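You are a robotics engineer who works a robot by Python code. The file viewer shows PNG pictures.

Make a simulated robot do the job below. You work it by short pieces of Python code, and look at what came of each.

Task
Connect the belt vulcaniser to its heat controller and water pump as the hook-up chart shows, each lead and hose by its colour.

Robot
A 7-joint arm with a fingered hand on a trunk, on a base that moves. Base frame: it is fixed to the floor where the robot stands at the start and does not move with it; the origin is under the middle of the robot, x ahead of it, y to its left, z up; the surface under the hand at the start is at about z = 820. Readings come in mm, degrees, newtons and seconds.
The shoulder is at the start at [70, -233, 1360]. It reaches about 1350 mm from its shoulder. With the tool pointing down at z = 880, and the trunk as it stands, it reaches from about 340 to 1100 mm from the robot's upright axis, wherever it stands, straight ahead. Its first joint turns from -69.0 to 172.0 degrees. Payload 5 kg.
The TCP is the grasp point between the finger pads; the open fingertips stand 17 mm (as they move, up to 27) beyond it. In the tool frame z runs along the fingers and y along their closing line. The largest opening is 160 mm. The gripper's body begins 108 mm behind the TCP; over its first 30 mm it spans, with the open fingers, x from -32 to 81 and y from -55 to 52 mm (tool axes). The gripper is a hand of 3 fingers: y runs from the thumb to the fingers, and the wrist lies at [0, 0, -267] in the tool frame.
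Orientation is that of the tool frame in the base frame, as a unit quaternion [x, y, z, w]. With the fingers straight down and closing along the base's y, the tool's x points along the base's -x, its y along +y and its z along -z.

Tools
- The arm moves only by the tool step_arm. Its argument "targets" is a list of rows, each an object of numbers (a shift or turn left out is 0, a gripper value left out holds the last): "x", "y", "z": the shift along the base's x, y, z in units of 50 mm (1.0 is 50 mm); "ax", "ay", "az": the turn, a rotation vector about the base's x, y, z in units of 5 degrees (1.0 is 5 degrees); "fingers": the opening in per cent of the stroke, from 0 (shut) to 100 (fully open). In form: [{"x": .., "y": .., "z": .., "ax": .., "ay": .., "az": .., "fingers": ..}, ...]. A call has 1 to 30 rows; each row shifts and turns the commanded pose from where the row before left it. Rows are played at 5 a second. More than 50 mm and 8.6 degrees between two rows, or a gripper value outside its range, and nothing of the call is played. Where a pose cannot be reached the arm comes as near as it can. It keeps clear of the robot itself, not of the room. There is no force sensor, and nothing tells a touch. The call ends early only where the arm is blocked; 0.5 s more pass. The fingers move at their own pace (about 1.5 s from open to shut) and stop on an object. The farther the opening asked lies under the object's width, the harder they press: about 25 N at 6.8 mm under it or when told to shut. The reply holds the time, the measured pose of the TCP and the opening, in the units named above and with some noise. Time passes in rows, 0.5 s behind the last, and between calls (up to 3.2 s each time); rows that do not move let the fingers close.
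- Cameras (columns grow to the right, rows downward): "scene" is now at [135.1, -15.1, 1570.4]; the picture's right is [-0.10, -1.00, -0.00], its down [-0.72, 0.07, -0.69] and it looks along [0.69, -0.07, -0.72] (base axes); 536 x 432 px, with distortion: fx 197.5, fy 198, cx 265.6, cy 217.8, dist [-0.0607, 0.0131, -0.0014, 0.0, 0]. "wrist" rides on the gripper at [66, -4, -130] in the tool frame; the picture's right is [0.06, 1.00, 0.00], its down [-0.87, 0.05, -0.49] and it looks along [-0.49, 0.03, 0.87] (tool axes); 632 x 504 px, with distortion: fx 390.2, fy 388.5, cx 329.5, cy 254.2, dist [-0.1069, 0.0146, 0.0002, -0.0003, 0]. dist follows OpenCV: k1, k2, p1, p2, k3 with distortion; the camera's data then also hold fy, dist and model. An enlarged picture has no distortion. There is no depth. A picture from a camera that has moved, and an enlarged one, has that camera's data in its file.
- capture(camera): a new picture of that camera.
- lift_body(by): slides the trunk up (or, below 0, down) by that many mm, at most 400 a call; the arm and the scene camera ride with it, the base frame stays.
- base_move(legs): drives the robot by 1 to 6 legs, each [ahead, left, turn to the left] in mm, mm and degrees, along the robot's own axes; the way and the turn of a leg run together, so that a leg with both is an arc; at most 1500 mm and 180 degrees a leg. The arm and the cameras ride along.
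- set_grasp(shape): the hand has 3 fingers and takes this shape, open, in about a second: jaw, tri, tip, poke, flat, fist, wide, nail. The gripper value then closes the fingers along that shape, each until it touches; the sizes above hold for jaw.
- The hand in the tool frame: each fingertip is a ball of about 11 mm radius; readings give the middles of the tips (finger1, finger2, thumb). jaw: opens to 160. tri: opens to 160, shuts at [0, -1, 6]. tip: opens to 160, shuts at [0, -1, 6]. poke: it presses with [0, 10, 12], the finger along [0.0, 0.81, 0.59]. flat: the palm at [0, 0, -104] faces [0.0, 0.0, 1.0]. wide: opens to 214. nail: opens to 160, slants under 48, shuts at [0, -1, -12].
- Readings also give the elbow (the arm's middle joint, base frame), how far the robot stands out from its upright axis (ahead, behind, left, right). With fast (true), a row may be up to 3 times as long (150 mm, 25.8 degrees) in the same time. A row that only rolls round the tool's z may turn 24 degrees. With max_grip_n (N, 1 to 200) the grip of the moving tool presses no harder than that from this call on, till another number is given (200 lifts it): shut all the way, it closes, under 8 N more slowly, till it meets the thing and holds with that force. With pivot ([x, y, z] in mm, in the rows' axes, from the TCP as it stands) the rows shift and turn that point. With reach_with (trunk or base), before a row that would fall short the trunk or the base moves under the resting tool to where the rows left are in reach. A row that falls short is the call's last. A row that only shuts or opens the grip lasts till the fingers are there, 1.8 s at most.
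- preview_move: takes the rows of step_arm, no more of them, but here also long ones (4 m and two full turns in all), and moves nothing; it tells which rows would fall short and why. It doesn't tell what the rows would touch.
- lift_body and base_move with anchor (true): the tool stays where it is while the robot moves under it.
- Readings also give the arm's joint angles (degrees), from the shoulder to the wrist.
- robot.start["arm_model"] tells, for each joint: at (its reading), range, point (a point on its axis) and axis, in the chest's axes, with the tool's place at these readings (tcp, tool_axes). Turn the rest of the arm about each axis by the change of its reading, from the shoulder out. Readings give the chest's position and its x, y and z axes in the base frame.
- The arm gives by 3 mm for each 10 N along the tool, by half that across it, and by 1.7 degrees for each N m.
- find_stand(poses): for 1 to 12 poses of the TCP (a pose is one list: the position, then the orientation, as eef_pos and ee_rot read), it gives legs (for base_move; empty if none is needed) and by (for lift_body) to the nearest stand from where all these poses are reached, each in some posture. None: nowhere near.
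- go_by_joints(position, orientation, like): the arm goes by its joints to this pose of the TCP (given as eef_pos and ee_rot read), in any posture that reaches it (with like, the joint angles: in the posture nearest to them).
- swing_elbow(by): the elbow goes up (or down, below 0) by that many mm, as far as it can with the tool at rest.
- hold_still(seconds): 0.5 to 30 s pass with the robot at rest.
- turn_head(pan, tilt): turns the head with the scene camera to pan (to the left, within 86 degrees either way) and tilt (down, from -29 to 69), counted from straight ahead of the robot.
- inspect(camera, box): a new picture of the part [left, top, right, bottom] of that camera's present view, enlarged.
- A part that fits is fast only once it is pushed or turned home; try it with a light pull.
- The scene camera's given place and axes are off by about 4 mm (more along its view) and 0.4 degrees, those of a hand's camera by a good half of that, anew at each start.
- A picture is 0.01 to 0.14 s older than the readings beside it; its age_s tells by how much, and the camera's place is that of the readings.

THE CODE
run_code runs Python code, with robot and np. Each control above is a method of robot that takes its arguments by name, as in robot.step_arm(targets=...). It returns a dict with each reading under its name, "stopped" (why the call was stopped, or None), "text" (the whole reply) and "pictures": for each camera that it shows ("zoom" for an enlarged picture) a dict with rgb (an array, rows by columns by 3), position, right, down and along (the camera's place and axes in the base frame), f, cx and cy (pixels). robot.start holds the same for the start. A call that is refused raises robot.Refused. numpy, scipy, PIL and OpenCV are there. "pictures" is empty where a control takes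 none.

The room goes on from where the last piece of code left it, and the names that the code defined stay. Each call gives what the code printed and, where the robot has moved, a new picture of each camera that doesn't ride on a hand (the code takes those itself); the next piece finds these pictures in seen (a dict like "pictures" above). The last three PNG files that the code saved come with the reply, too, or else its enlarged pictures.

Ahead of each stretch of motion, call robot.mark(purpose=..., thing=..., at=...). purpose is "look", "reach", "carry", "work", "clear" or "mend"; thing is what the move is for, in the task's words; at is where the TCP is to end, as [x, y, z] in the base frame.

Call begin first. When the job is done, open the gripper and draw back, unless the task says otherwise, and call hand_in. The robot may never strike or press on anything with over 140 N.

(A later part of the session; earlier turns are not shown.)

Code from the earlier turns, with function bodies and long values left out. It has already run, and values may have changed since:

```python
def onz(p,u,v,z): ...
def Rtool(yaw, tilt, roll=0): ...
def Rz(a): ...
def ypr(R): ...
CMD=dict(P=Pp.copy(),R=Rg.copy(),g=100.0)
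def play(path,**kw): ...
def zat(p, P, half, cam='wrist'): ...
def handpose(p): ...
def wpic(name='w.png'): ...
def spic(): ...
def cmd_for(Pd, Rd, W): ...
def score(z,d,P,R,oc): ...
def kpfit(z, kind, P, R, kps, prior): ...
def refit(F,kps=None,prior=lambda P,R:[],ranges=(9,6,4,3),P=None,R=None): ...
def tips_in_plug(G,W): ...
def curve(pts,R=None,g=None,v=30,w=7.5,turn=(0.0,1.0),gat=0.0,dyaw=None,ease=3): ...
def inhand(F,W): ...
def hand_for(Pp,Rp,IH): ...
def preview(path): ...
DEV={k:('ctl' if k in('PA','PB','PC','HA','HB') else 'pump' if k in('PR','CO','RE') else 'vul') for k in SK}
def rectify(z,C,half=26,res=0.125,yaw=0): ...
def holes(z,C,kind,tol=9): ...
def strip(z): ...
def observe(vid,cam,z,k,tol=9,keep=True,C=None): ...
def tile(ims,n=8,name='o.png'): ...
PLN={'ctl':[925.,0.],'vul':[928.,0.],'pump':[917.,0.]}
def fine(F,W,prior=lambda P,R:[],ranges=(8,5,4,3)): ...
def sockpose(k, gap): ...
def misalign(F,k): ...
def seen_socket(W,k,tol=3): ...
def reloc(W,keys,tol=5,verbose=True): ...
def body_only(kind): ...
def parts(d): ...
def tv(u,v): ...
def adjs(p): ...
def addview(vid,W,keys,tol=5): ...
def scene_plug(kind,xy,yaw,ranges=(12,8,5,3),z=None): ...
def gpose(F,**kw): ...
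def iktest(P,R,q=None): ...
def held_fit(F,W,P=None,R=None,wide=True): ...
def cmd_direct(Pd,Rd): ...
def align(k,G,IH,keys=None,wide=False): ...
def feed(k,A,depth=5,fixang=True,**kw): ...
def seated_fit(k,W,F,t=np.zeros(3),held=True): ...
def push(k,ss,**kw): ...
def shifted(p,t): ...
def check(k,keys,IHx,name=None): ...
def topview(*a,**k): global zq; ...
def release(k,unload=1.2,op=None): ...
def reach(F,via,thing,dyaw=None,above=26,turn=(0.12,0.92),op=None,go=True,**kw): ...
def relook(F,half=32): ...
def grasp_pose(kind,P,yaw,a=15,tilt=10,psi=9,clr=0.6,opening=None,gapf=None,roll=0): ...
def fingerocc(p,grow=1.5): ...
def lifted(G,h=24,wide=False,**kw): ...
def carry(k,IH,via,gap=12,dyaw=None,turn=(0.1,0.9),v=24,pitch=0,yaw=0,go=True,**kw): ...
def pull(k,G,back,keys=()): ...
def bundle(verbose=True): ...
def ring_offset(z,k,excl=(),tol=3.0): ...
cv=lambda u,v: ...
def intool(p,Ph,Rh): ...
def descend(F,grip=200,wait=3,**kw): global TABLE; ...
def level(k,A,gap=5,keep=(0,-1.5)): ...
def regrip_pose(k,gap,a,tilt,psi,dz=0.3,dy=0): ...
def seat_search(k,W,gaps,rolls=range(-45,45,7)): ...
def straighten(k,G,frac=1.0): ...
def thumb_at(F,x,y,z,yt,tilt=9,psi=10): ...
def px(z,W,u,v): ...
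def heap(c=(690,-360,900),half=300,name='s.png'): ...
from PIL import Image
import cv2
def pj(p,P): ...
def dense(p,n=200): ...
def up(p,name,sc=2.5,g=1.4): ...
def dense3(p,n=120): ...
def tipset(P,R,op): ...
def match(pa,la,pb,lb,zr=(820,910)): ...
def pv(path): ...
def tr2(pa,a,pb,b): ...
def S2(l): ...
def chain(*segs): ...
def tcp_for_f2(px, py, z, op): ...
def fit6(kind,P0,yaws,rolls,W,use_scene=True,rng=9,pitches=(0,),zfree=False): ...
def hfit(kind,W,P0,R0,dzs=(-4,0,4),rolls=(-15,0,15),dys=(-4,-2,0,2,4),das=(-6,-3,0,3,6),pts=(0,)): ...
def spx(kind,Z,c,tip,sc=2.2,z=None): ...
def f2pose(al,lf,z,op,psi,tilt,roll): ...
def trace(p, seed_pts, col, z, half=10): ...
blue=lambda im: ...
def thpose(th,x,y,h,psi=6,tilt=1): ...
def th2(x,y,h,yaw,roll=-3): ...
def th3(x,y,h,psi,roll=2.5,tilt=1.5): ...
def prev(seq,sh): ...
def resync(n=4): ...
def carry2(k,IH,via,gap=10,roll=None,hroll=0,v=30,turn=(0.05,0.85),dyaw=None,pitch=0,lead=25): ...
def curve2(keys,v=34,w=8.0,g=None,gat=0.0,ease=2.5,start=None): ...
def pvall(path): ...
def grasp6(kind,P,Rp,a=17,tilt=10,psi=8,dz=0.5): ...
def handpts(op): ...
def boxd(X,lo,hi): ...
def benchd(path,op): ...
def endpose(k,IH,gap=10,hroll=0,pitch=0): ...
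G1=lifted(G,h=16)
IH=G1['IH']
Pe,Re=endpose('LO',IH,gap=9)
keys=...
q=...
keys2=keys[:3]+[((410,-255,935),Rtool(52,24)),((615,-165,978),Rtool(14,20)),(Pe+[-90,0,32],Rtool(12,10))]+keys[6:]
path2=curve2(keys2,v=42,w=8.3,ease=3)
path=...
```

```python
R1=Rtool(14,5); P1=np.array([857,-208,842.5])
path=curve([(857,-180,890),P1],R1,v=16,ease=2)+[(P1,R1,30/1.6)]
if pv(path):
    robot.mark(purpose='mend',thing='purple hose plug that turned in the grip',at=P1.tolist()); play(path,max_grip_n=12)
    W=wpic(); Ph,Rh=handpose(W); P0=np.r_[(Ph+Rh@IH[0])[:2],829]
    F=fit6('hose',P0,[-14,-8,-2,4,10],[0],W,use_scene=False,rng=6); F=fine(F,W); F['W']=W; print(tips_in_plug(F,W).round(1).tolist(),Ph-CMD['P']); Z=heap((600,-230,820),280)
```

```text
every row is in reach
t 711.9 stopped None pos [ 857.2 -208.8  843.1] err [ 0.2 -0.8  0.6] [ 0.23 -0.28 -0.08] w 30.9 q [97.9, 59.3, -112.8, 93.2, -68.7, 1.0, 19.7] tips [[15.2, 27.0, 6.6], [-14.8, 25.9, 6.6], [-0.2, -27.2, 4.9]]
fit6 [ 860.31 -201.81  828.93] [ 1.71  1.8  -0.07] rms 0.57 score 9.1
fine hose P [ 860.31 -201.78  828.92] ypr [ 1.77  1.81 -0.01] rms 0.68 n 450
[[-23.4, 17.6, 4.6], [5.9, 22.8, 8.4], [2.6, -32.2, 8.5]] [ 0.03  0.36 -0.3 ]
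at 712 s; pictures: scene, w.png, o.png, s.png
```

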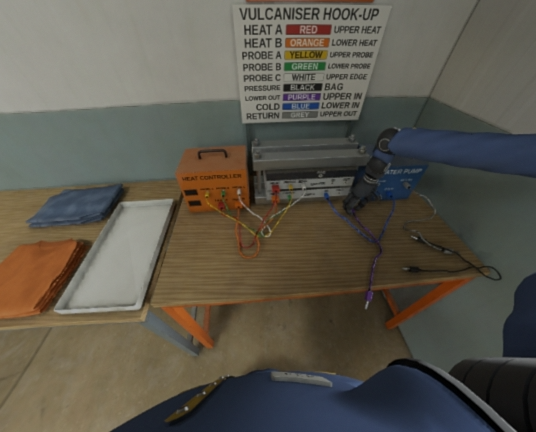

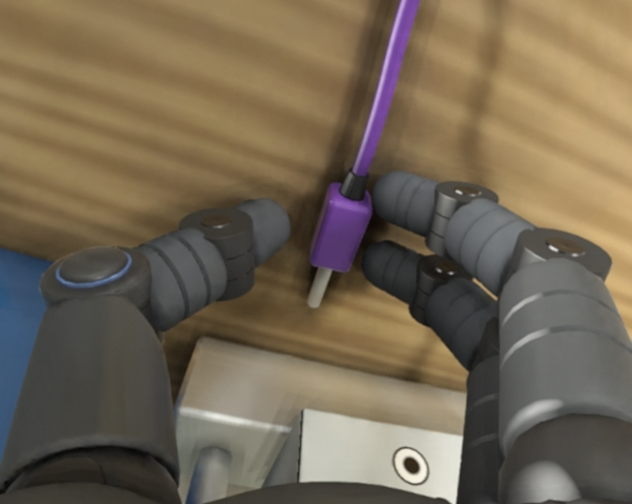

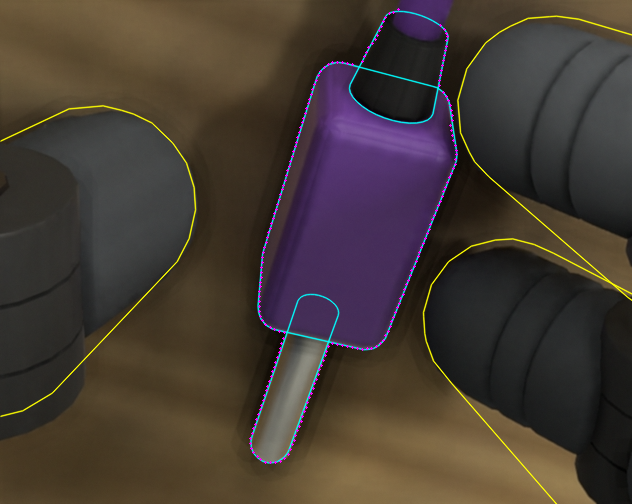

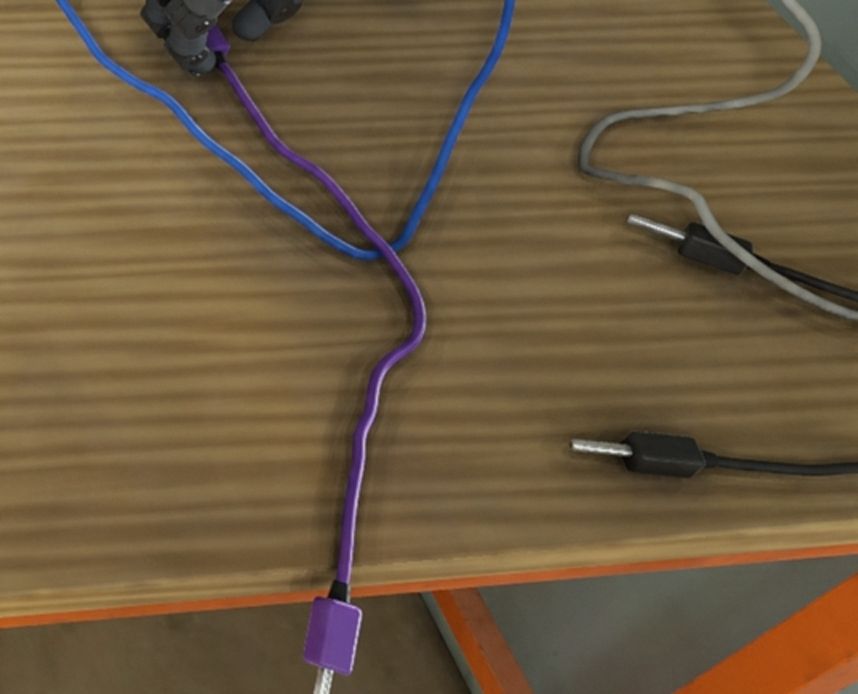

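```python
G=descend(F,grip=14,wait=1,table=F['P'][2]-9.4,clr=-0.3,tilt=5,psi=7,a=15)
IH=G['IH']; Pe,Re=endpose('LO',IH,gap=8)
path=curve([CMD['P']+[0,3,14],Pe+[-6,-14,-6],Pe],Re,v=16,ease=2)
if pv(path):
    robot.mark(purpose='carry',thing='purple hose plug to LOWER OUT',at=Pe.tolist()); play(path,max_grip_n=12)
    A=align('LO',G,IH,keys=['LO','UO','UI'])
```

```text
descend by [-7.84  4.89 -5.29] to [ 849.16 -203.11  837.21]
t 714.6 stopped None pos [ 850.1 -203.   839.9] err [0.94 0.11 2.69] [ 0.45 -0.25 -0.25] w 10.9 q [97.2, 59.6, -112.0, 94.3, -68.9, 0.1, 25.7] tips [[14.2, 21.5, 6.6], [-14.7, 10.5, 5.4], [0.2, -15.6, 3.5]]
held [ 855.28 -202.49  830.45] [-4.6   5.93  1.26] rms 0.92 score 2.4 tips [[-22.5, 16.7, -2.6], [7.3, 12.7, 4.5], [-1.3, -16.2, 4.7]]
fine hose P [ 851.95 -203.35  835.29] ypr [-4.85 11.59  5.63] rms 0.88 n 51
tips [[-18.1, 16.9, -10.2], [10.9, 13.8, 0.0], [2.5, -15.0, 1.6]] hand-cmd [ 1.47 -0.12  1.2 ]
hand [ 870.8 -146.7  893.4] [ 12.17 -17.23  -0.22]
every row is in reach
t 716.6 stopped None pos [ 872.3 -147.9  893.7] err [ 1.46 -1.21  0.31] [ 0.28 -0.19 -0.14] w 8.2 q [99.0, 62.3, -109.0, 103.7, -63.0, -7.3, 27.9] tips [[14.4, 17.4, 5.8], [-14.9, 9.5, 5.3], [0.0, -11.5, 4.7]]
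reloc ['LO', 'UO', 'UI'] [-0.46 -0.29 -0.2 ] res [0.07, 0.06, 0.04] sd [0.15 0.05 0.07]
fine hose P [ 873.2  -146.52  890.3 ] ypr [-1.54 -1.26  9.13] rms 0.95 n 31
shift in hand [1.41 0.1  0.37] [-0.62 -1.26  0.36] tips [[-16.6, 13.1, -8.1], [12.5, 13.2, 0.6], [3.3, -10.8, 0.7]]
LO tip - socket (along, left, up) [-8.04 -0.54  1.04] angles [-0.43 -1.26  9.13]
hand-cmd [ 1.18 -0.03  0.28]
at 717 s; pictures: scene, w.png, o.png
```

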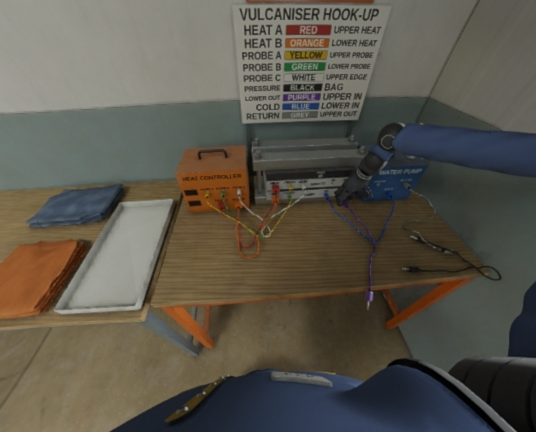

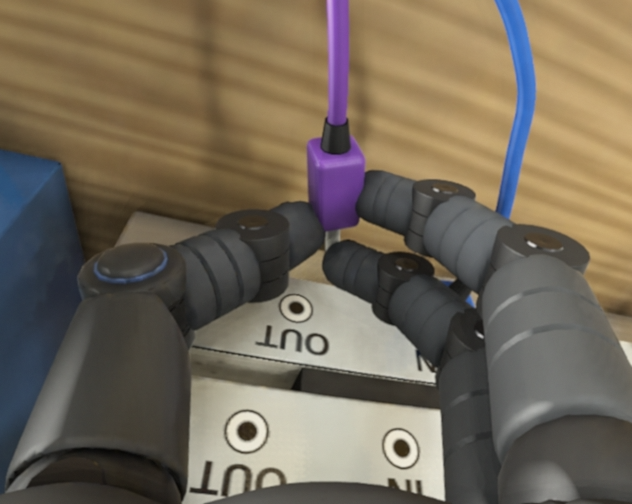

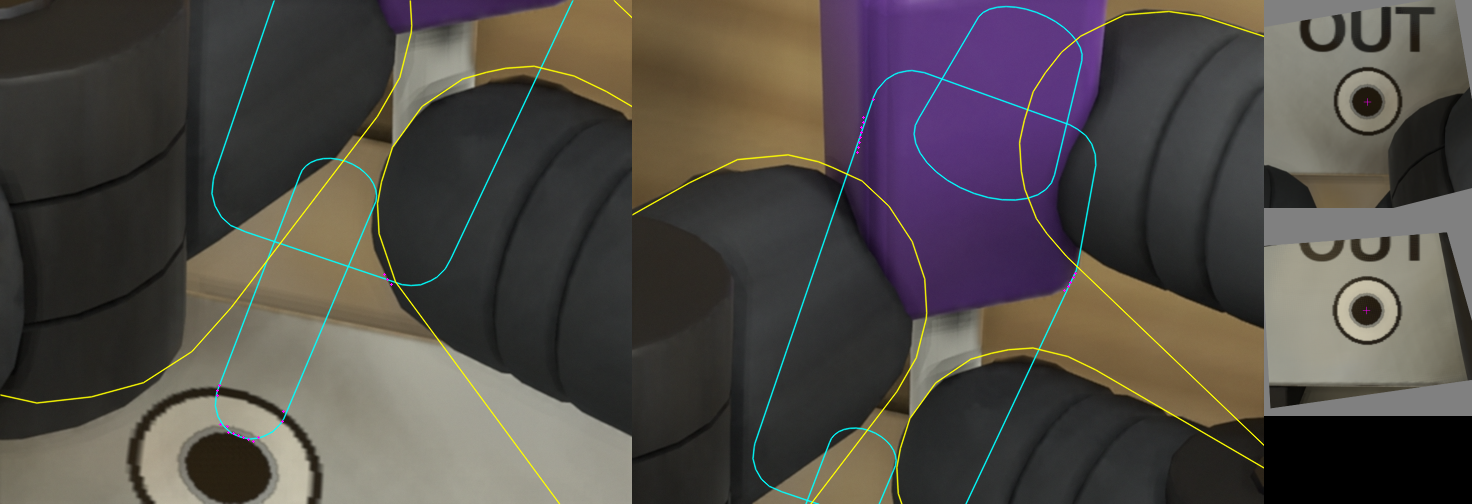

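```python
Z=heap((600,-230,820),280); W=wpic(); Ph,Rh=handpose(W)
P0=np.ravel(onz(W,336,183,886)); R0=CMD['R']@Rtool(0,5).T
G=hfit('hose',W,P0,R0,dzs=(-3,0,3),rolls=(0,),dys=(-2,0,2),das=(-6,0,6),pts=(-6,0,6)); print(G['P'],ypr(G['R']),G['IH'][0])
Z2=heap((460,-150,820),60,'z2.png')
```

```text
fine hose P [ 856.36 -148.41  882.79] ypr [ 14.17   2.04 -15.94] rms 0.54 n 212
tips [[4.8, 14.8, 5.7], [31.9, 3.4, 13.0], [16.8, -15.0, 3.2]]
[ 856.36 -148.41  882.79] [ 14.17   2.04 -15.94] [18.76  1.4   5.71]
at 717 s; pictures: w.png, o.png, z2.png
```

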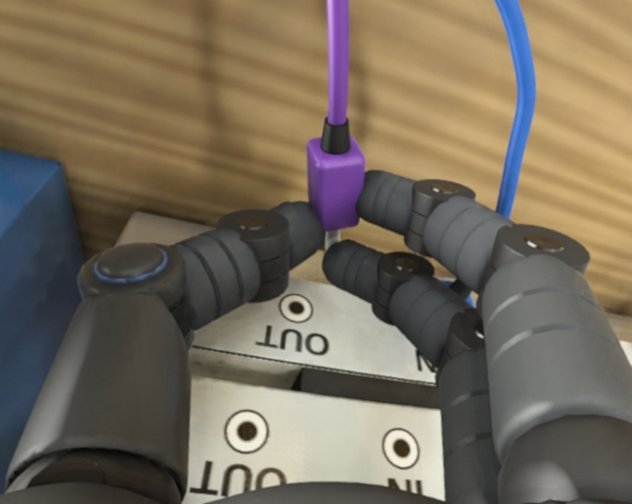

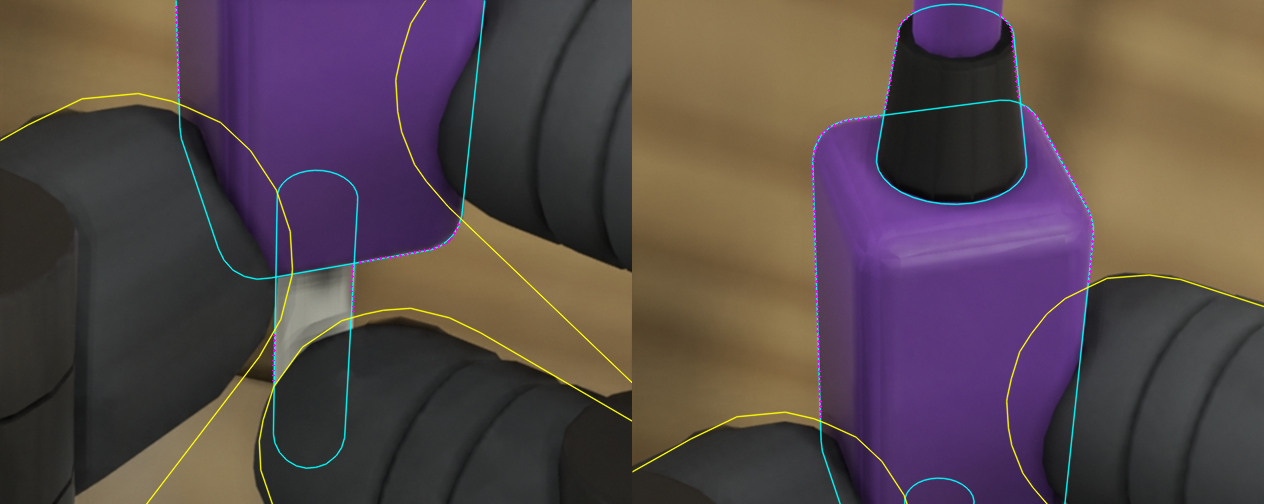

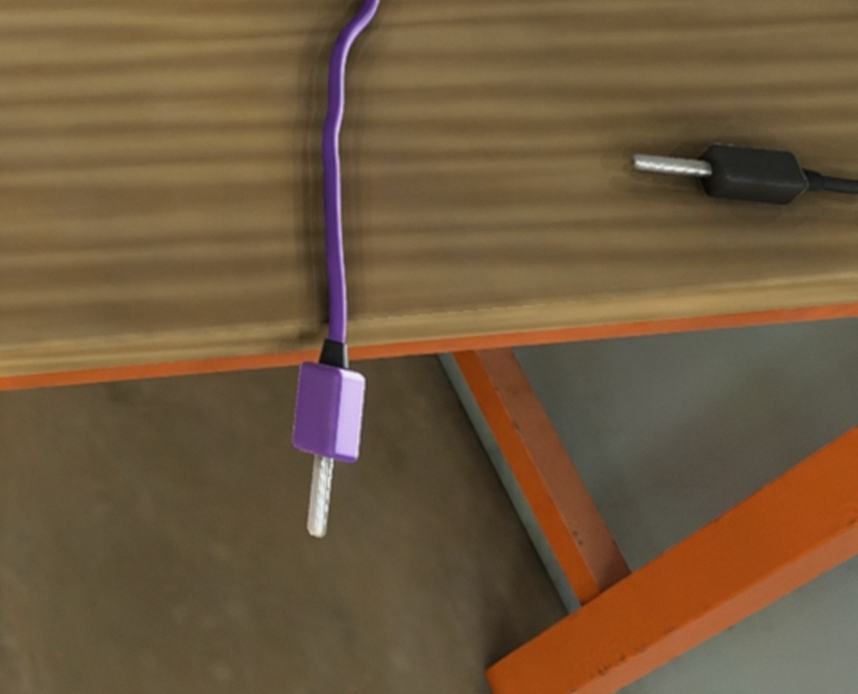

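```python
import inspect as _i
S=spic(); Image.fromarray(cv2.resize(S['rgb'],None,fx=2,fy=2,interpolation=cv2.INTER_CUBIC)).save('s.png')
W=wpic(); Image.fromarray(W['rgb']).save('w.png')
Z=heap([650,-180,830],80,'h.png')
```

```text
at 717 s; pictures: s.png, w.png, h.png
```

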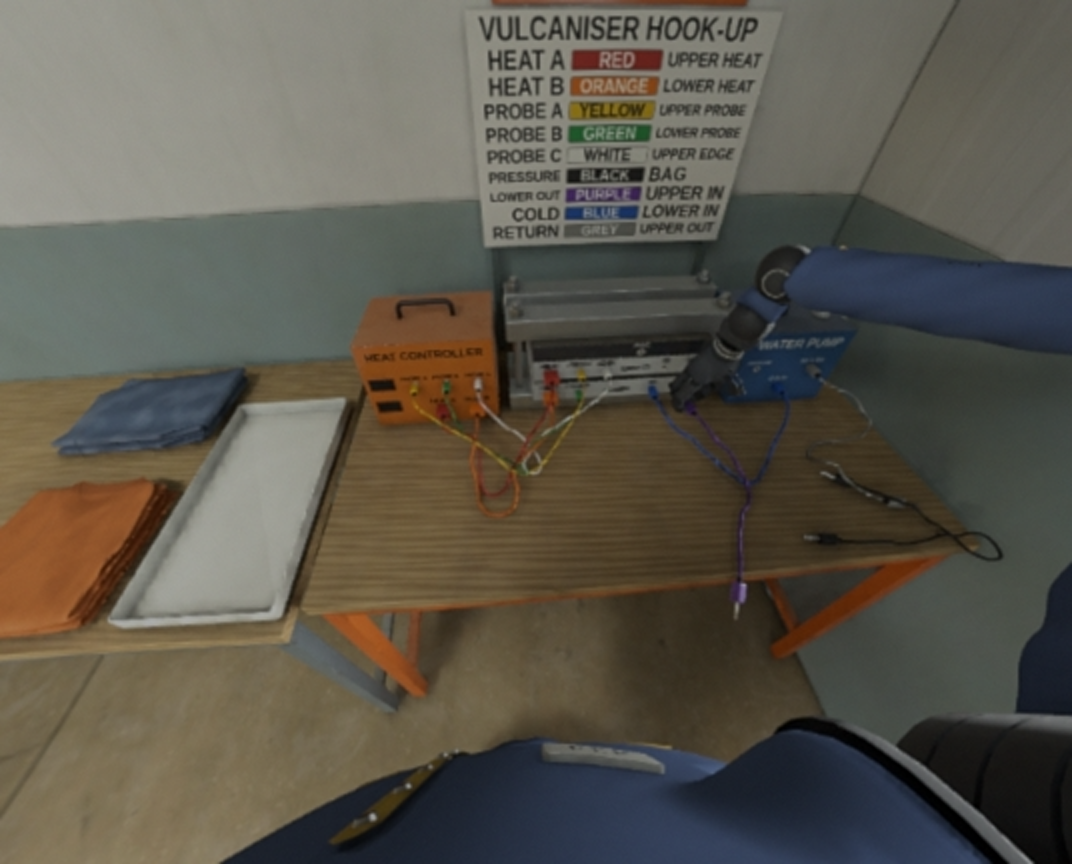

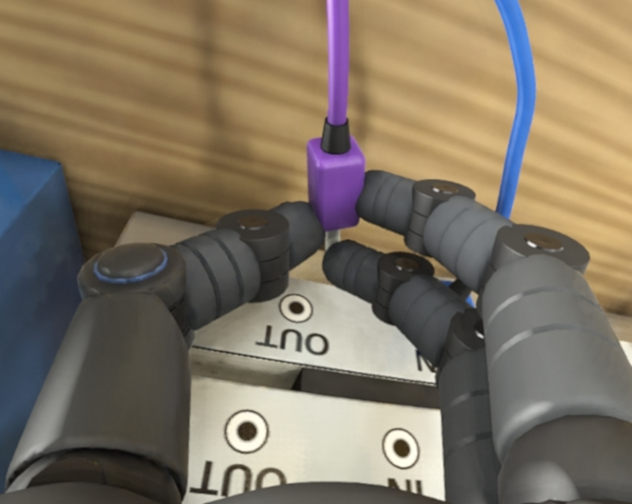

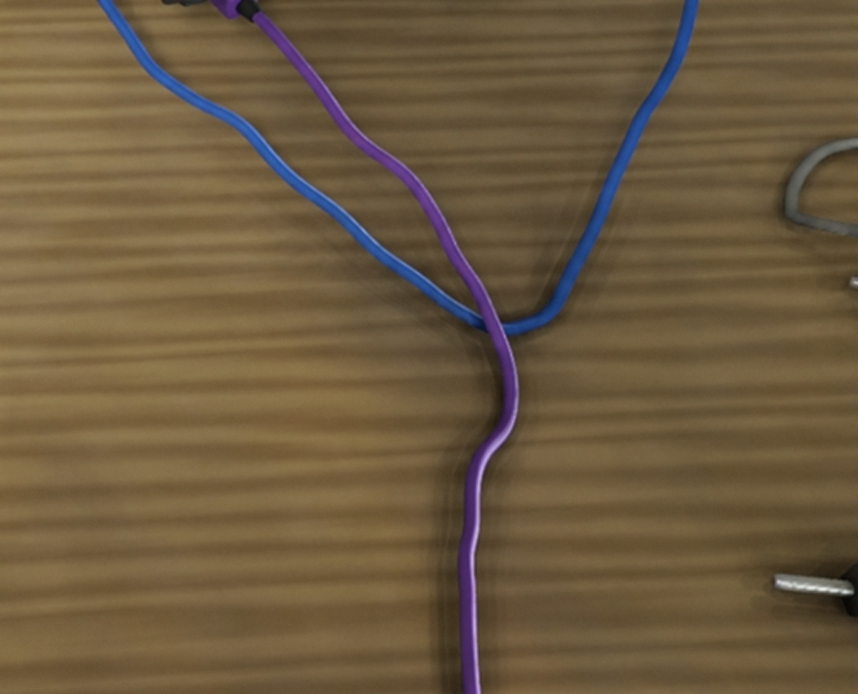

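```python
R1=Rz(-12)@CMD['R']; P1=np.array([850.7,-201.8,842.4])
robot.mark(purpose='mend',thing='purple hose plug, held by its nose',at=P1.tolist())
path=curve([[858,-185,872],P1+[0,0,7],P1],R1,v=18,turn=(0,.8))
Ph,Rh=gpose(dict(kind='hose',P=np.array([834,-200,829.]),R=Rz(0)))
print(Ph,ypr(Rh@Rtool(0,0).T))
path+=[(P1,R1,32/1.6)]
play(path,max_grip_n=12)
path=curve([P1+[-8,0,8],Ph+[0,0,12]],Rh,v=14)
play(path)
W=wpic(); F=fit6('hose',np.array([834,-200,829.]),(-12,-6,0,6,12),(0,),W,use_scene=False,rng=12)
```

```text
[ 823.19 -200.77  838.28] [ 8. -5. -0.]
t 719.6 stopped None pos [ 851.9 -202.6  843.9] err [ 1.2 -0.8  1.5] [ 0.29 -0.27  0.14] w 35.6 q [96.0, 65.6, -110.8, 103.2, -60.2, -11.7, 35.0] tips [[14.9, 34.7, 5.8], [-14.9, 25.7, 6.1], [0.6, -27.3, 5.1]]
t 720.9 stopped None pos [ 824.8 -201.6  852.4] err [ 1.61 -0.83  2.12] [ 0.15 -0.5  -0.19] w 31.0 q [99.6, 61.8, -113.2, 98.9, -70.0, -0.8, 28.6] tips [[15.8, 26.6, 7.2], [-14.9, 25.7, 6.1], [0.6, -27.3, 5.1]]
fit6 [ 829.84 -188.1   814.7 ] [ 18.78 -14.38  45.89] rms 0.81 score 1.7
at 721 s; pictures: scene, w.png, o.png
```

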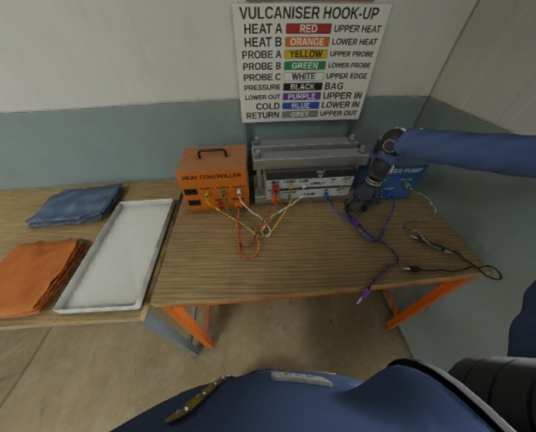

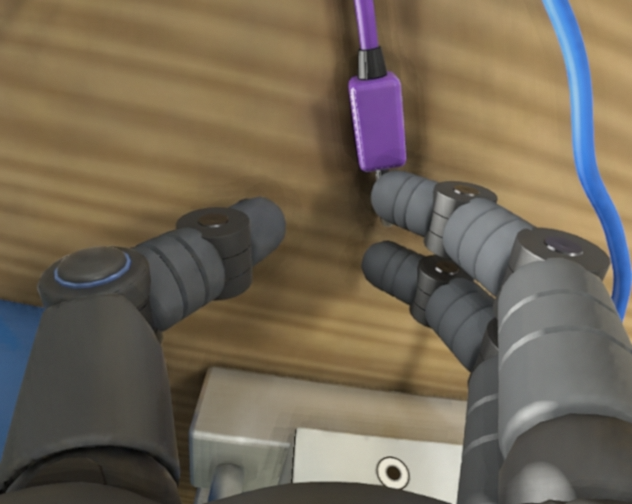

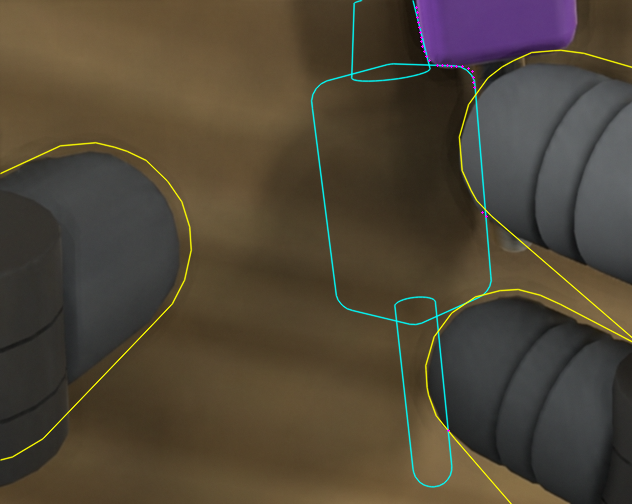

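```python
W=wpic(); S=spic(); Image.fromarray(cv2.resize(S['rgb'],None,fx=2,fy=2,interpolation=cv2.INTER_CUBIC)).save('s.png')
Z=heap([620,-170,830],200,'h.png')
print(onz(W,378,122,829))
```

```text
[ 784.09 -190.12  829.  ]
at 721 s; pictures: w.png, s.png, h.png
```

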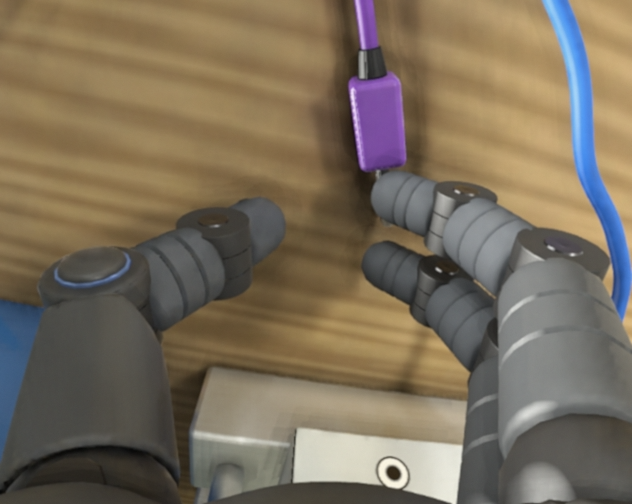

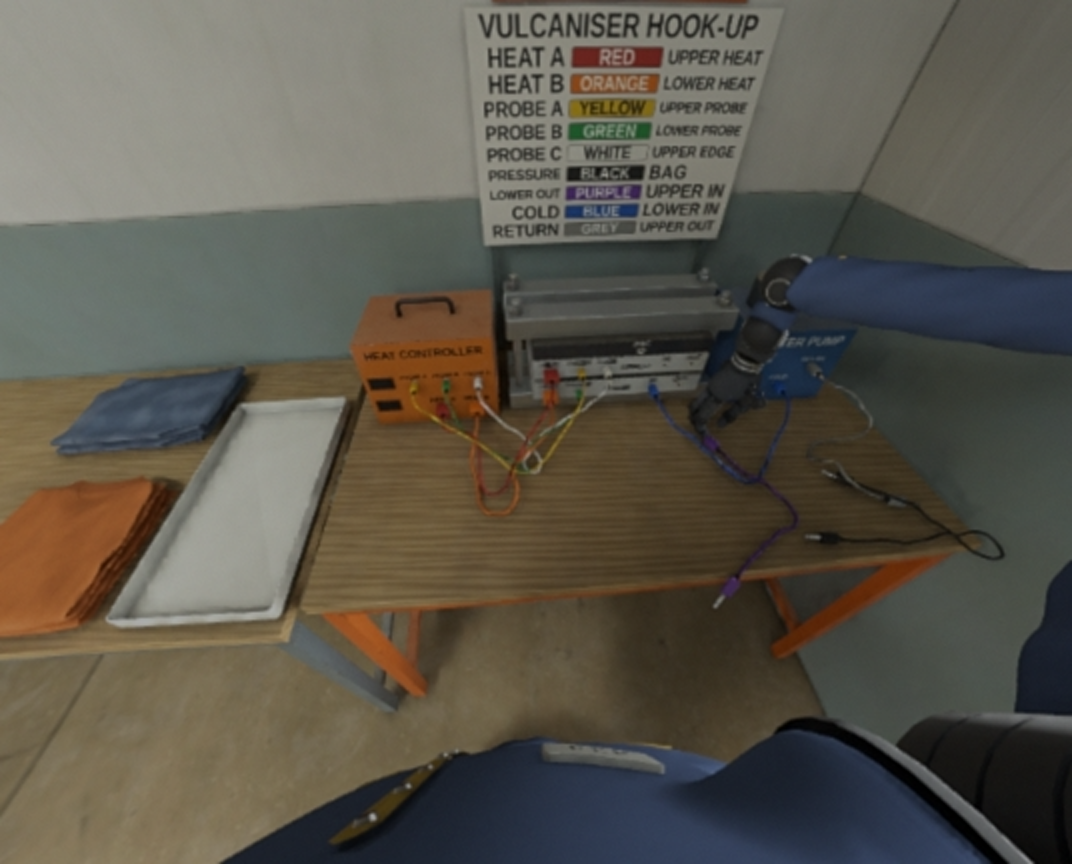

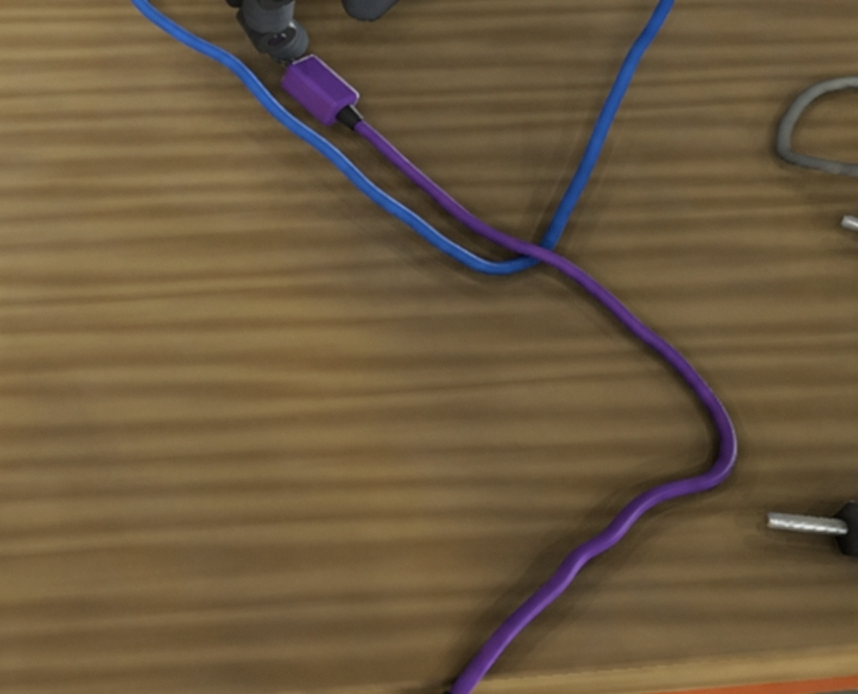

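```python
F=fit6('hose',np.array([786,-190,829.]),(-6,0,6,12,18),(-30,0,30),W,use_scene=True,rng=6,pitches=(0,10))
z=zat(W,F['P']+[10,0,0],50); Image.fromarray(np.clip(z['rgb']*1.3,0,255).astype(np.uint8)).save('z.png')
Z=heap(F['P'],60,'h.png')
```

```text
fit6 [ 784.5  -190.09  827.7 ] [20.83  0.63 -0.7 ] rms 0.56 score 8.6
at 721 s; pictures: o.png, z.png, h.png
```

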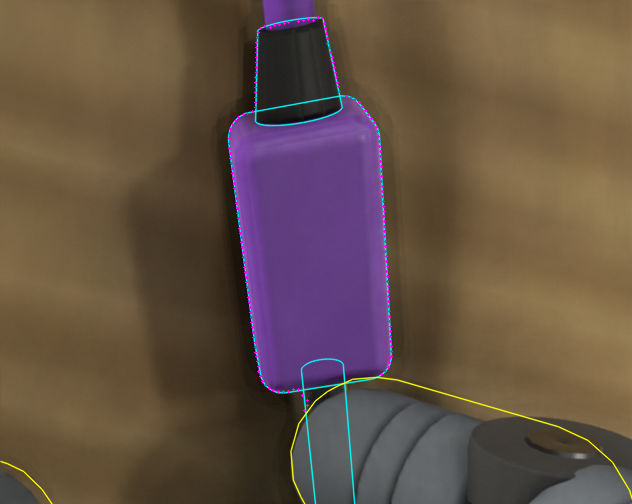

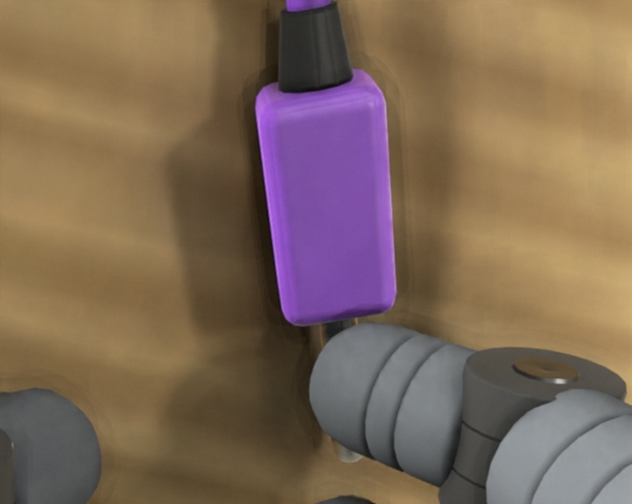

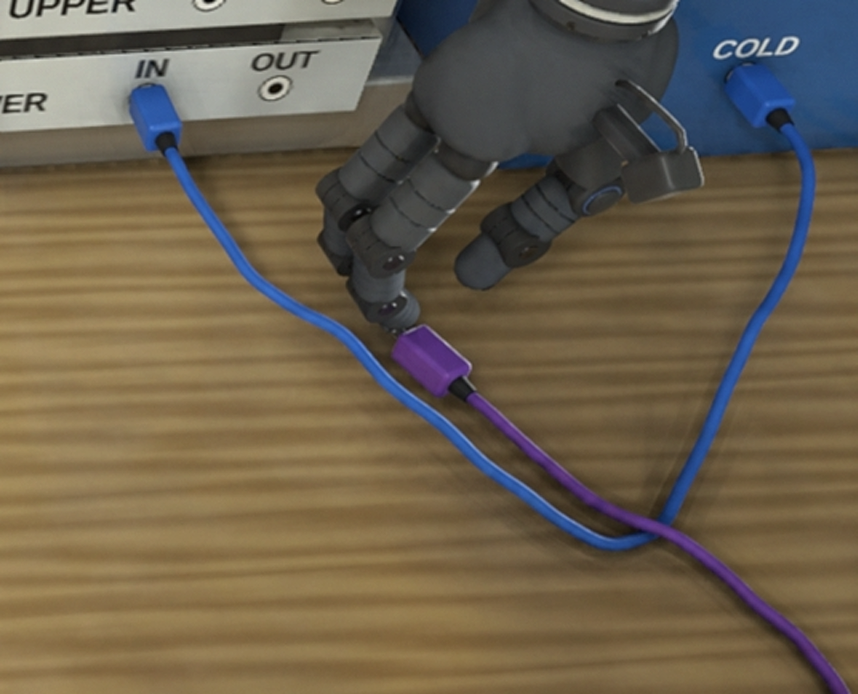

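```python
lb=np.array([(172,155),(210,215),(250,275),(290,305),(340,333),(385,383),(440,425),(500,480),(570,525),(620,545)])/1.6
B=match(W,[(553,5),(572,50),(582,110),(588,170),(610,220),(625,280)],Z,lb,zr=(822,900)); print(B.round(0))
Pg,Rg=gpose(F); H=handpts(30)@Rg.T+Pg; print(Pg,ypr(Rg@Rtool(0,0).T)); print(H[:8].round(0))
```

```text
[[ 734. -154.  853.]
 [ 743. -145.  856.]
 [ 758. -136.  862.]
 [ 774. -128.  866.]
 [ 788. -112.  870.]
 [ 807.  -95.  874.]]
[ 774.67 -194.65  838.28] [28.83 -5.    0.  ]
[[ 782. -148.  829.]
 [ 772. -136.  859.]
 [ 762. -122.  889.]
 [ 763. -135.  950.]
 [ 733. -175.  824.]
 [ 723. -162.  854.]
 [ 713. -149.  884.]
 [ 714. -162.  945.]]
at 721 s; pictures: none, as the robot has not moved
```

```python
robot.mark(purpose='mend',thing='purple hose plug, new grip',at=Pg.tolist())
path=curve([CMD['P']+[-8,0,10],Pg+[8,0,22],Pg+[0,0,14]],Rg,g=28/1.6,v=20,turn=(.1,.85))
play(path,max_grip_n=16)
W=wpic(); F2=fit6('hose',F['P'],(15,21,27),(0,),W,use_scene=False,rng=3); print(tips_in_plug(F2,W).round(1))
```

```text
t 723.3 stopped None pos [ 776.1 -195.7  854.4] err [ 1.43 -1.05  2.12] [ 0.14 -0.41 -0.32] w 29.8 q [100.1, 65.9, -113.7, 105.1, -69.6, -1.1, 9.6] tips [[15.3, 24.0, 5.0], [-15.3, 25.0, 6.2], [0.0, -26.7, 4.4]]
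fit6 [ 780.45 -190.07  828.88] [22.16  0.75 -0.37] rms 0.58 score 8.0
[[-23.6  19.   17.3]
 [  6.7  23.4  19.4]
 [ -2.8 -29.7  19.4]]
at 723 s; pictures: scene, w.png, o.png
```

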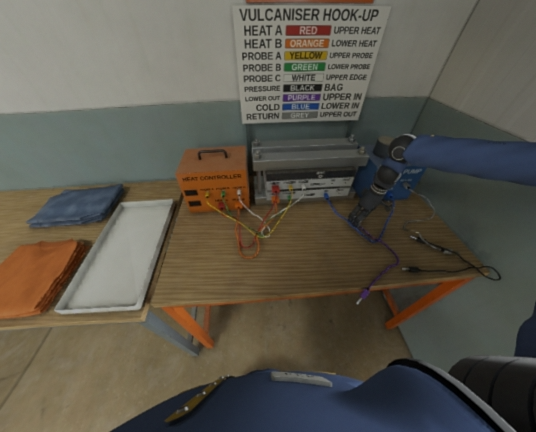

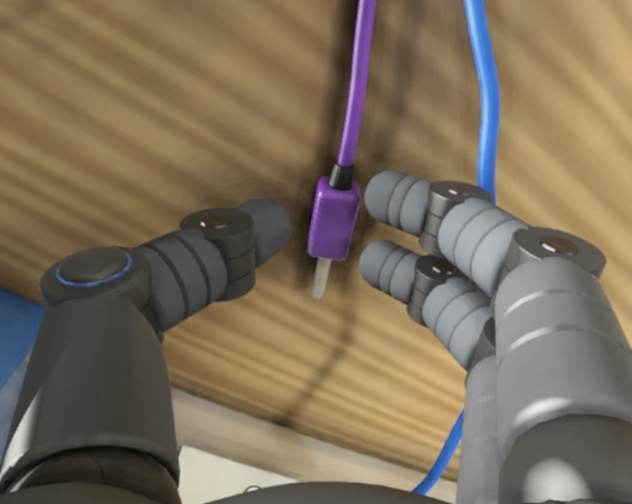

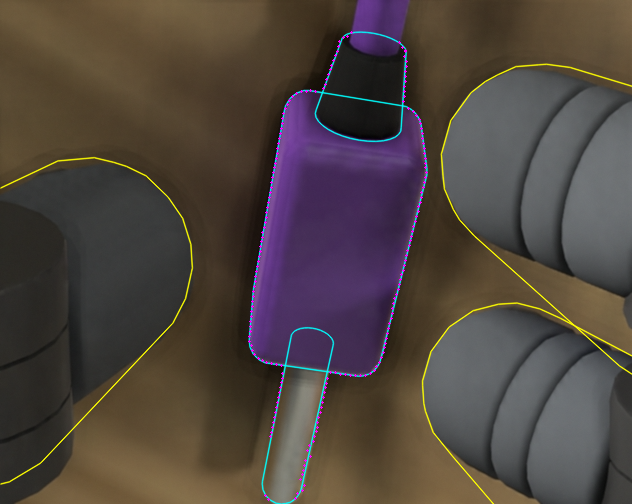

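```python
F3=dict(F2); F3['P']=F2['P']+[-1.5,0,0]; F3['W']=W
G=descend(F3,grip=16,table=F2['P'][2]-9,clr=-0.3,wait=2)
```

```text
descend by [ -6.86   0.34 -15.56] to [ 767.81 -194.31  836.72]
t 725.9 stopped None pos [ 769.6 -195.1  839.2] err [ 1.79 -0.79  2.48] [ 0.31 -0.37 -0.34] w 13.3 q [98.9, 66.2, -113.8, 105.3, -68.6, -1.6, 8.2] tips [[14.7, 16.1, 5.2], [-15.1, 16.6, 6.7], [0.4, -16.2, 3.7]]
held [ 778.88 -187.46  831.99] [22.87  5.03 -1.37] rms 0.73 score 7.3 tips [[-26.8, 12.9, -1.1], [2.5, 16.9, 3.0], [-9.2, -17.6, 2.5]]
fine hose P [ 779.83 -186.8   830.07] ypr [22.1  -0.37 -2.72] rms 0.75 n 252
tips [[-28.1, 12.1, 3.6], [1.4, 16.5, 5.0], [-9.8, -18.2, 4.9]] hand-cmd [1.68 1.3  2.78]
at 726 s; pictures: scene, w.png, o.png
```

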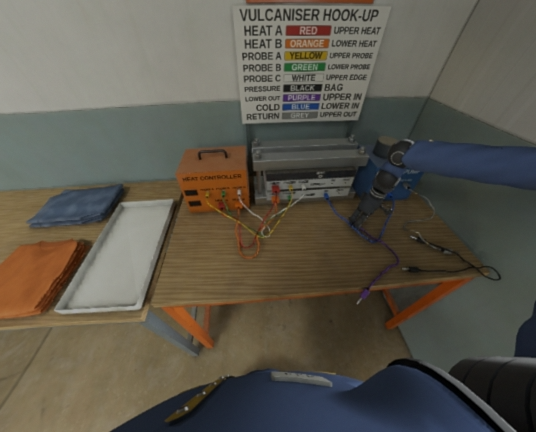

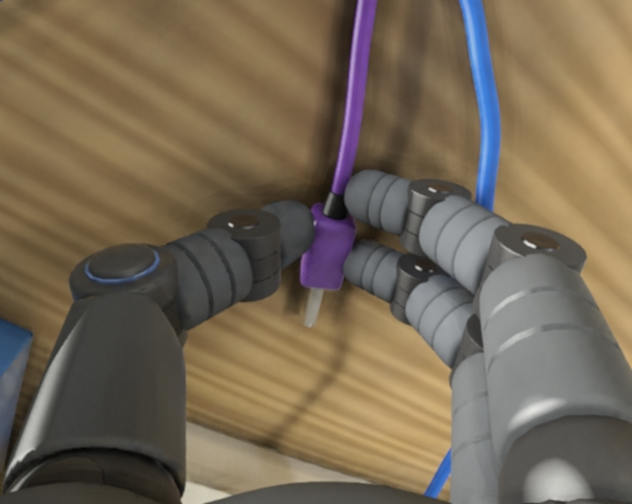

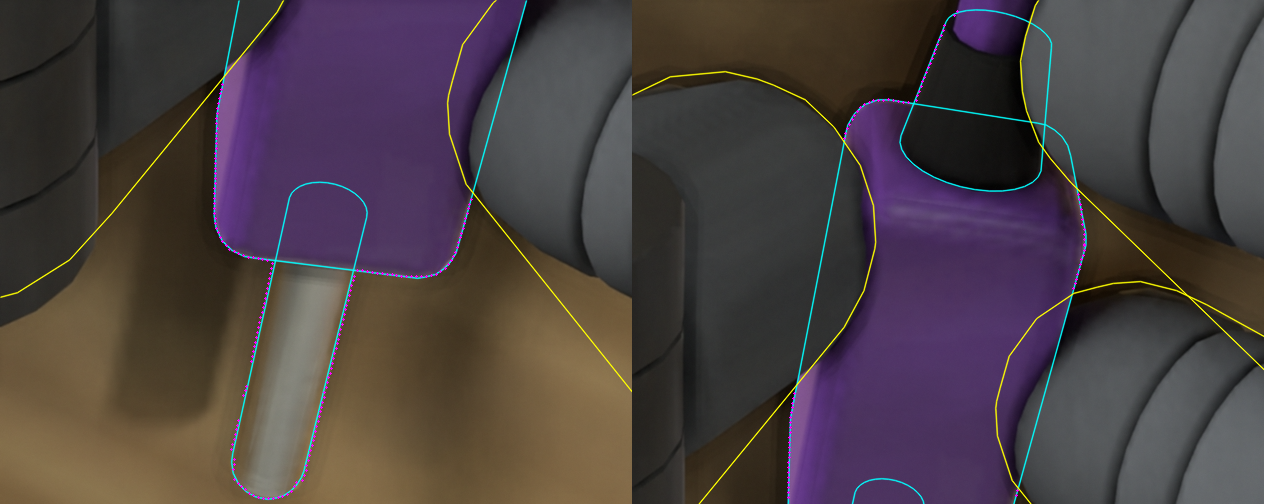

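```python
IH=G['IH']; Pe,Re=endpose('LO',IH,gap=9)
robot.mark(purpose='carry',thing='purple hose plug to LOWER OUT',at=Pe.tolist())
P0=CMD['P'].copy()
path=[(P0+[0,0,6],CMD['R'],None)]
path+=curve2([(P0+[4,0,24],CMD['R']),(Pe+[-28,-10,0],Re),(Pe,Re)],v=18,start=(path[0][0],path[0][1]))
if pv(path):
    play(path,max_grip_n=16)
    A=align('LO',G,IH,keys=['UO','UI'],wide=True)
```

```text
hand [ 859.9 -148.2  900.1] [ 6.59 -5.08 -0.11]
every row is in reach
t 728.5 stopped None pos [ 861.3 -151.4  901.4] err [ 1.42 -3.22  1.28] [-0.16 -0.44  0.18] w 12.5 q [102.2, 56.3, -111.5, 97.6, -73.5, 1.5, 34.1] tips [[14.7, 16.1, 5.2], [-15.1, 16.6, 6.7], [0.4, -16.2, 3.7]]
reloc ['UO', 'UI'] [-0.63 -0.04  1.14] res [0.08, 0.08] sd [0.2  0.06 0.11]
held [ 873.03 -148.49  889.81] [-1.2  -1.43 -3.4 ] rms 0.62 score 8.9 tips [[-28.6, 11.8, 4.9], [0.9, 16.3, 5.8], [-10.2, -18.4, 5.7]]
fine hose P [ 872.89 -148.49  890.04] ypr [-1.17 -1.38 -3.57] rms 0.8 n 264
shift in hand [-0.4   0.04  0.54] [ 0.49 -0.82  0.05] tips [[-28.5, 11.8, 4.7], [1.0, 16.3, 5.6], [-10.1, -18.3, 5.4]]
LO tip - socket (along, left, up) [-8.5  -1.97  2.21] angles [-0.06 -1.38 -3.57]
hand-cmd [-0.05 -1.99  0.98]
at 729 s; pictures: scene, w.png, o.png
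```

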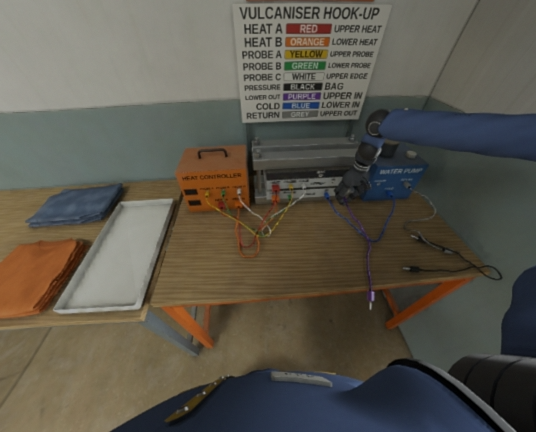

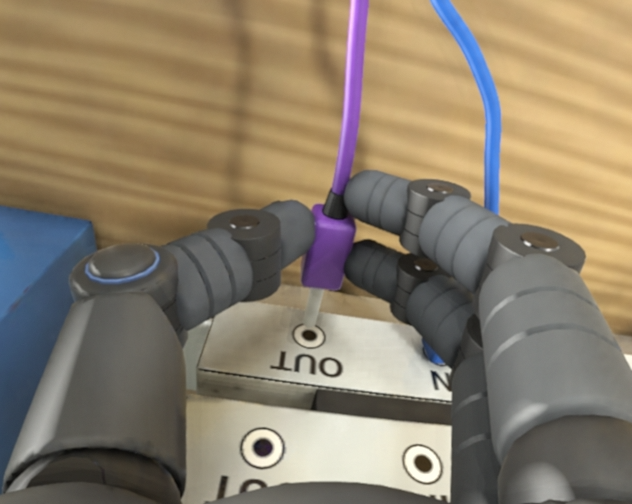

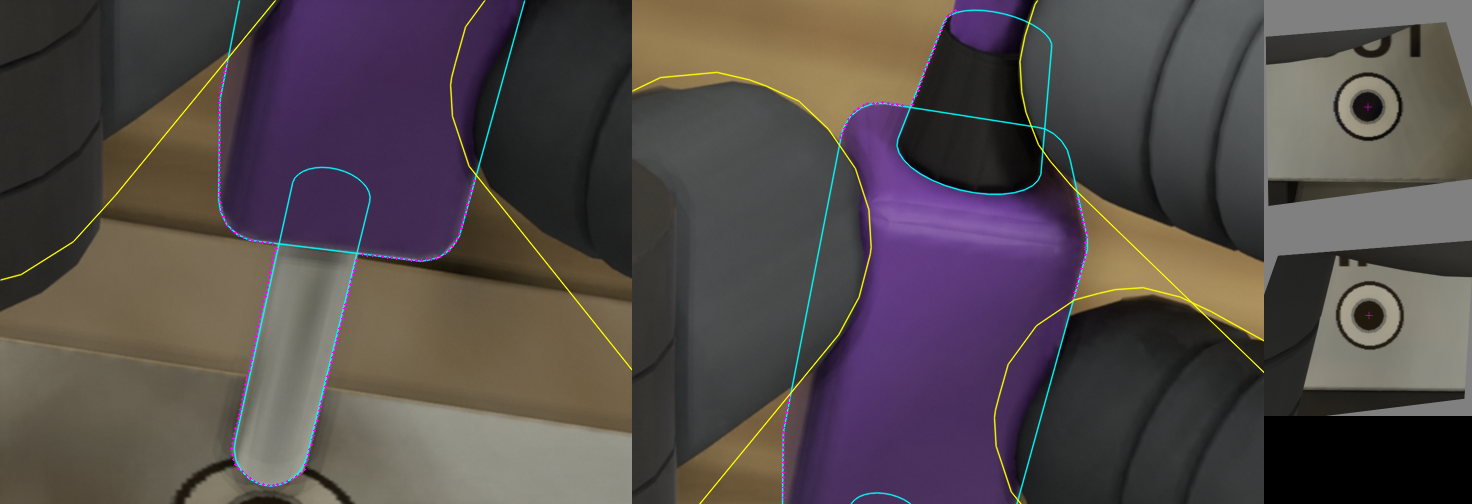

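```python
robot.mark(purpose='work',thing='purple hose plug into LOWER OUT',at=(CMD['P']+[42,2,-2]).tolist())
feed('LO',A,depth=14,max_grip_n=22)
C=check('LO',['UO','UI'],A['IH'])
```

```text
correction [ 0.04  1.97 -2.21] [-0.  0.  0.]
t 730.5 stopped None pos [ 881.7 -148.7  899.2] err [-0.71 -2.05  1.29] [-0.16 -0.21 -0.16] w 11.7 q [101.4, 54.2, -111.2, 94.2, -73.4, 2.4, 33.0] tips [[15.4, 16.3, 5.6], [-15.1, 16.7, 7.4], [-0.1, -15.1, 4.5]]
LO face of plug - socket [-17.45   0.46  -1.44] angles [-1.04 -1.35 -5.17] rms 0.87 n 181
ring [-0.32  0.64] score 0.48 120 t [-1.4  -0.57 -0.89] -> [-1.85 -0.46 -0.8 ]
LO face of plug - socket [-17.89   0.56  -1.38] angles [-1.03 -1.29 -5.26] rms 0.85 n 181
hand - cmd [-1.58 -1.21  0.43] tips [[-29.0, 11.4, 4.7], [1.1, 16.3, 5.5], [-9.2, -17.5, 4.2]]
at 730 s; pictures: scene, o.png
```

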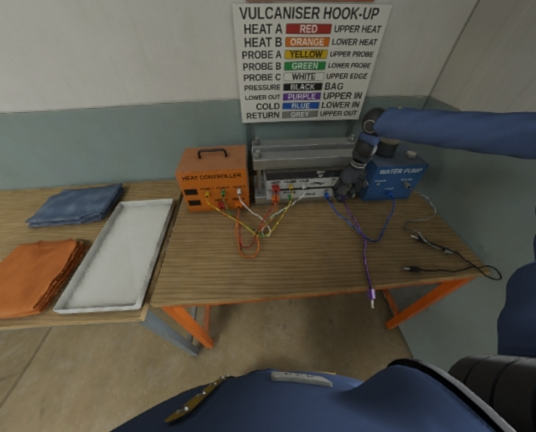

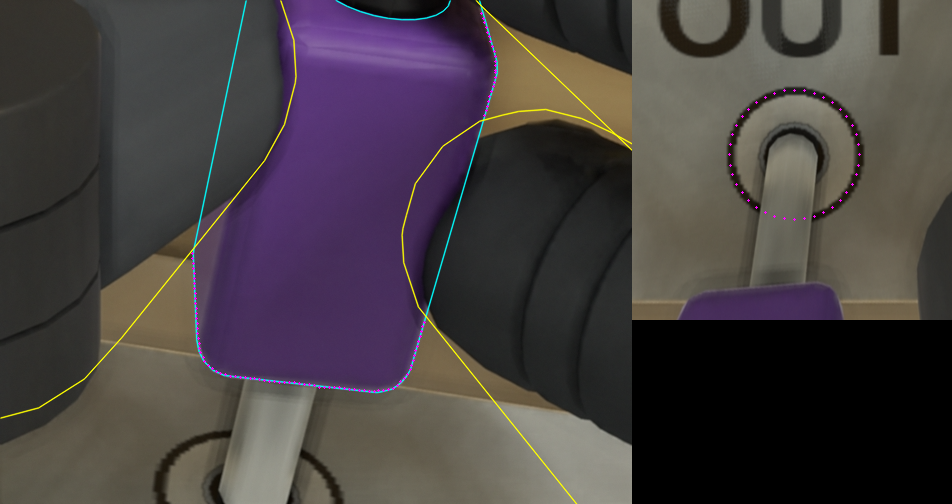

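```python
CMD_P0=CMD['P'].copy(); n=Rz(PLN[DEV['LO']][1])[:,0]
off=np.array([0,-0.3,1.0])
play([(CMD_P0+off+n*s,CMD['R'],None) for s in (3.5,7.5,11.5,15,18,20.5,22.3,23.5)],max_grip_n=30)
C=check('LO',['UO','UI'],C['IH'])
```

```text
t 732.3 stopped None pos [ 900.8 -149.8  900.7] err [-5.11 -2.39  1.79] [-0.19  0.26 -0.17] w 12.0 q [100.8, 52.3, -110.9, 90.2, -73.7, 3.6, 31.1] tips [[15.4, 16.3, 5.6], [-15.7, 17.8, 7.2], [-0.1, -15.1, 4.5]]
bad hole UI 0 1 3.52
LO face of plug - socket [ 1.41 -0.11 -1.12] angles [ 0.15 -0.91 -7.19] rms 0.69 n 184
ring [-0.72  0.8 ] score 0.41 12 t [0.32 0.15 0.44] -> [0.31 0.14 0.44]
LO face of plug - socket [ 1.45 -0.11 -1.16] angles [ 0.13 -1.03 -7.22] rms 0.71 n 182
hand - cmd [-4.85 -2.49 -0.04] tips [[-28.0, 11.1, 5.2], [2.7, 16.6, 6.4], [-8.6, -18.0, 3.7]]
at 732 s; pictures: scene, o.png
```

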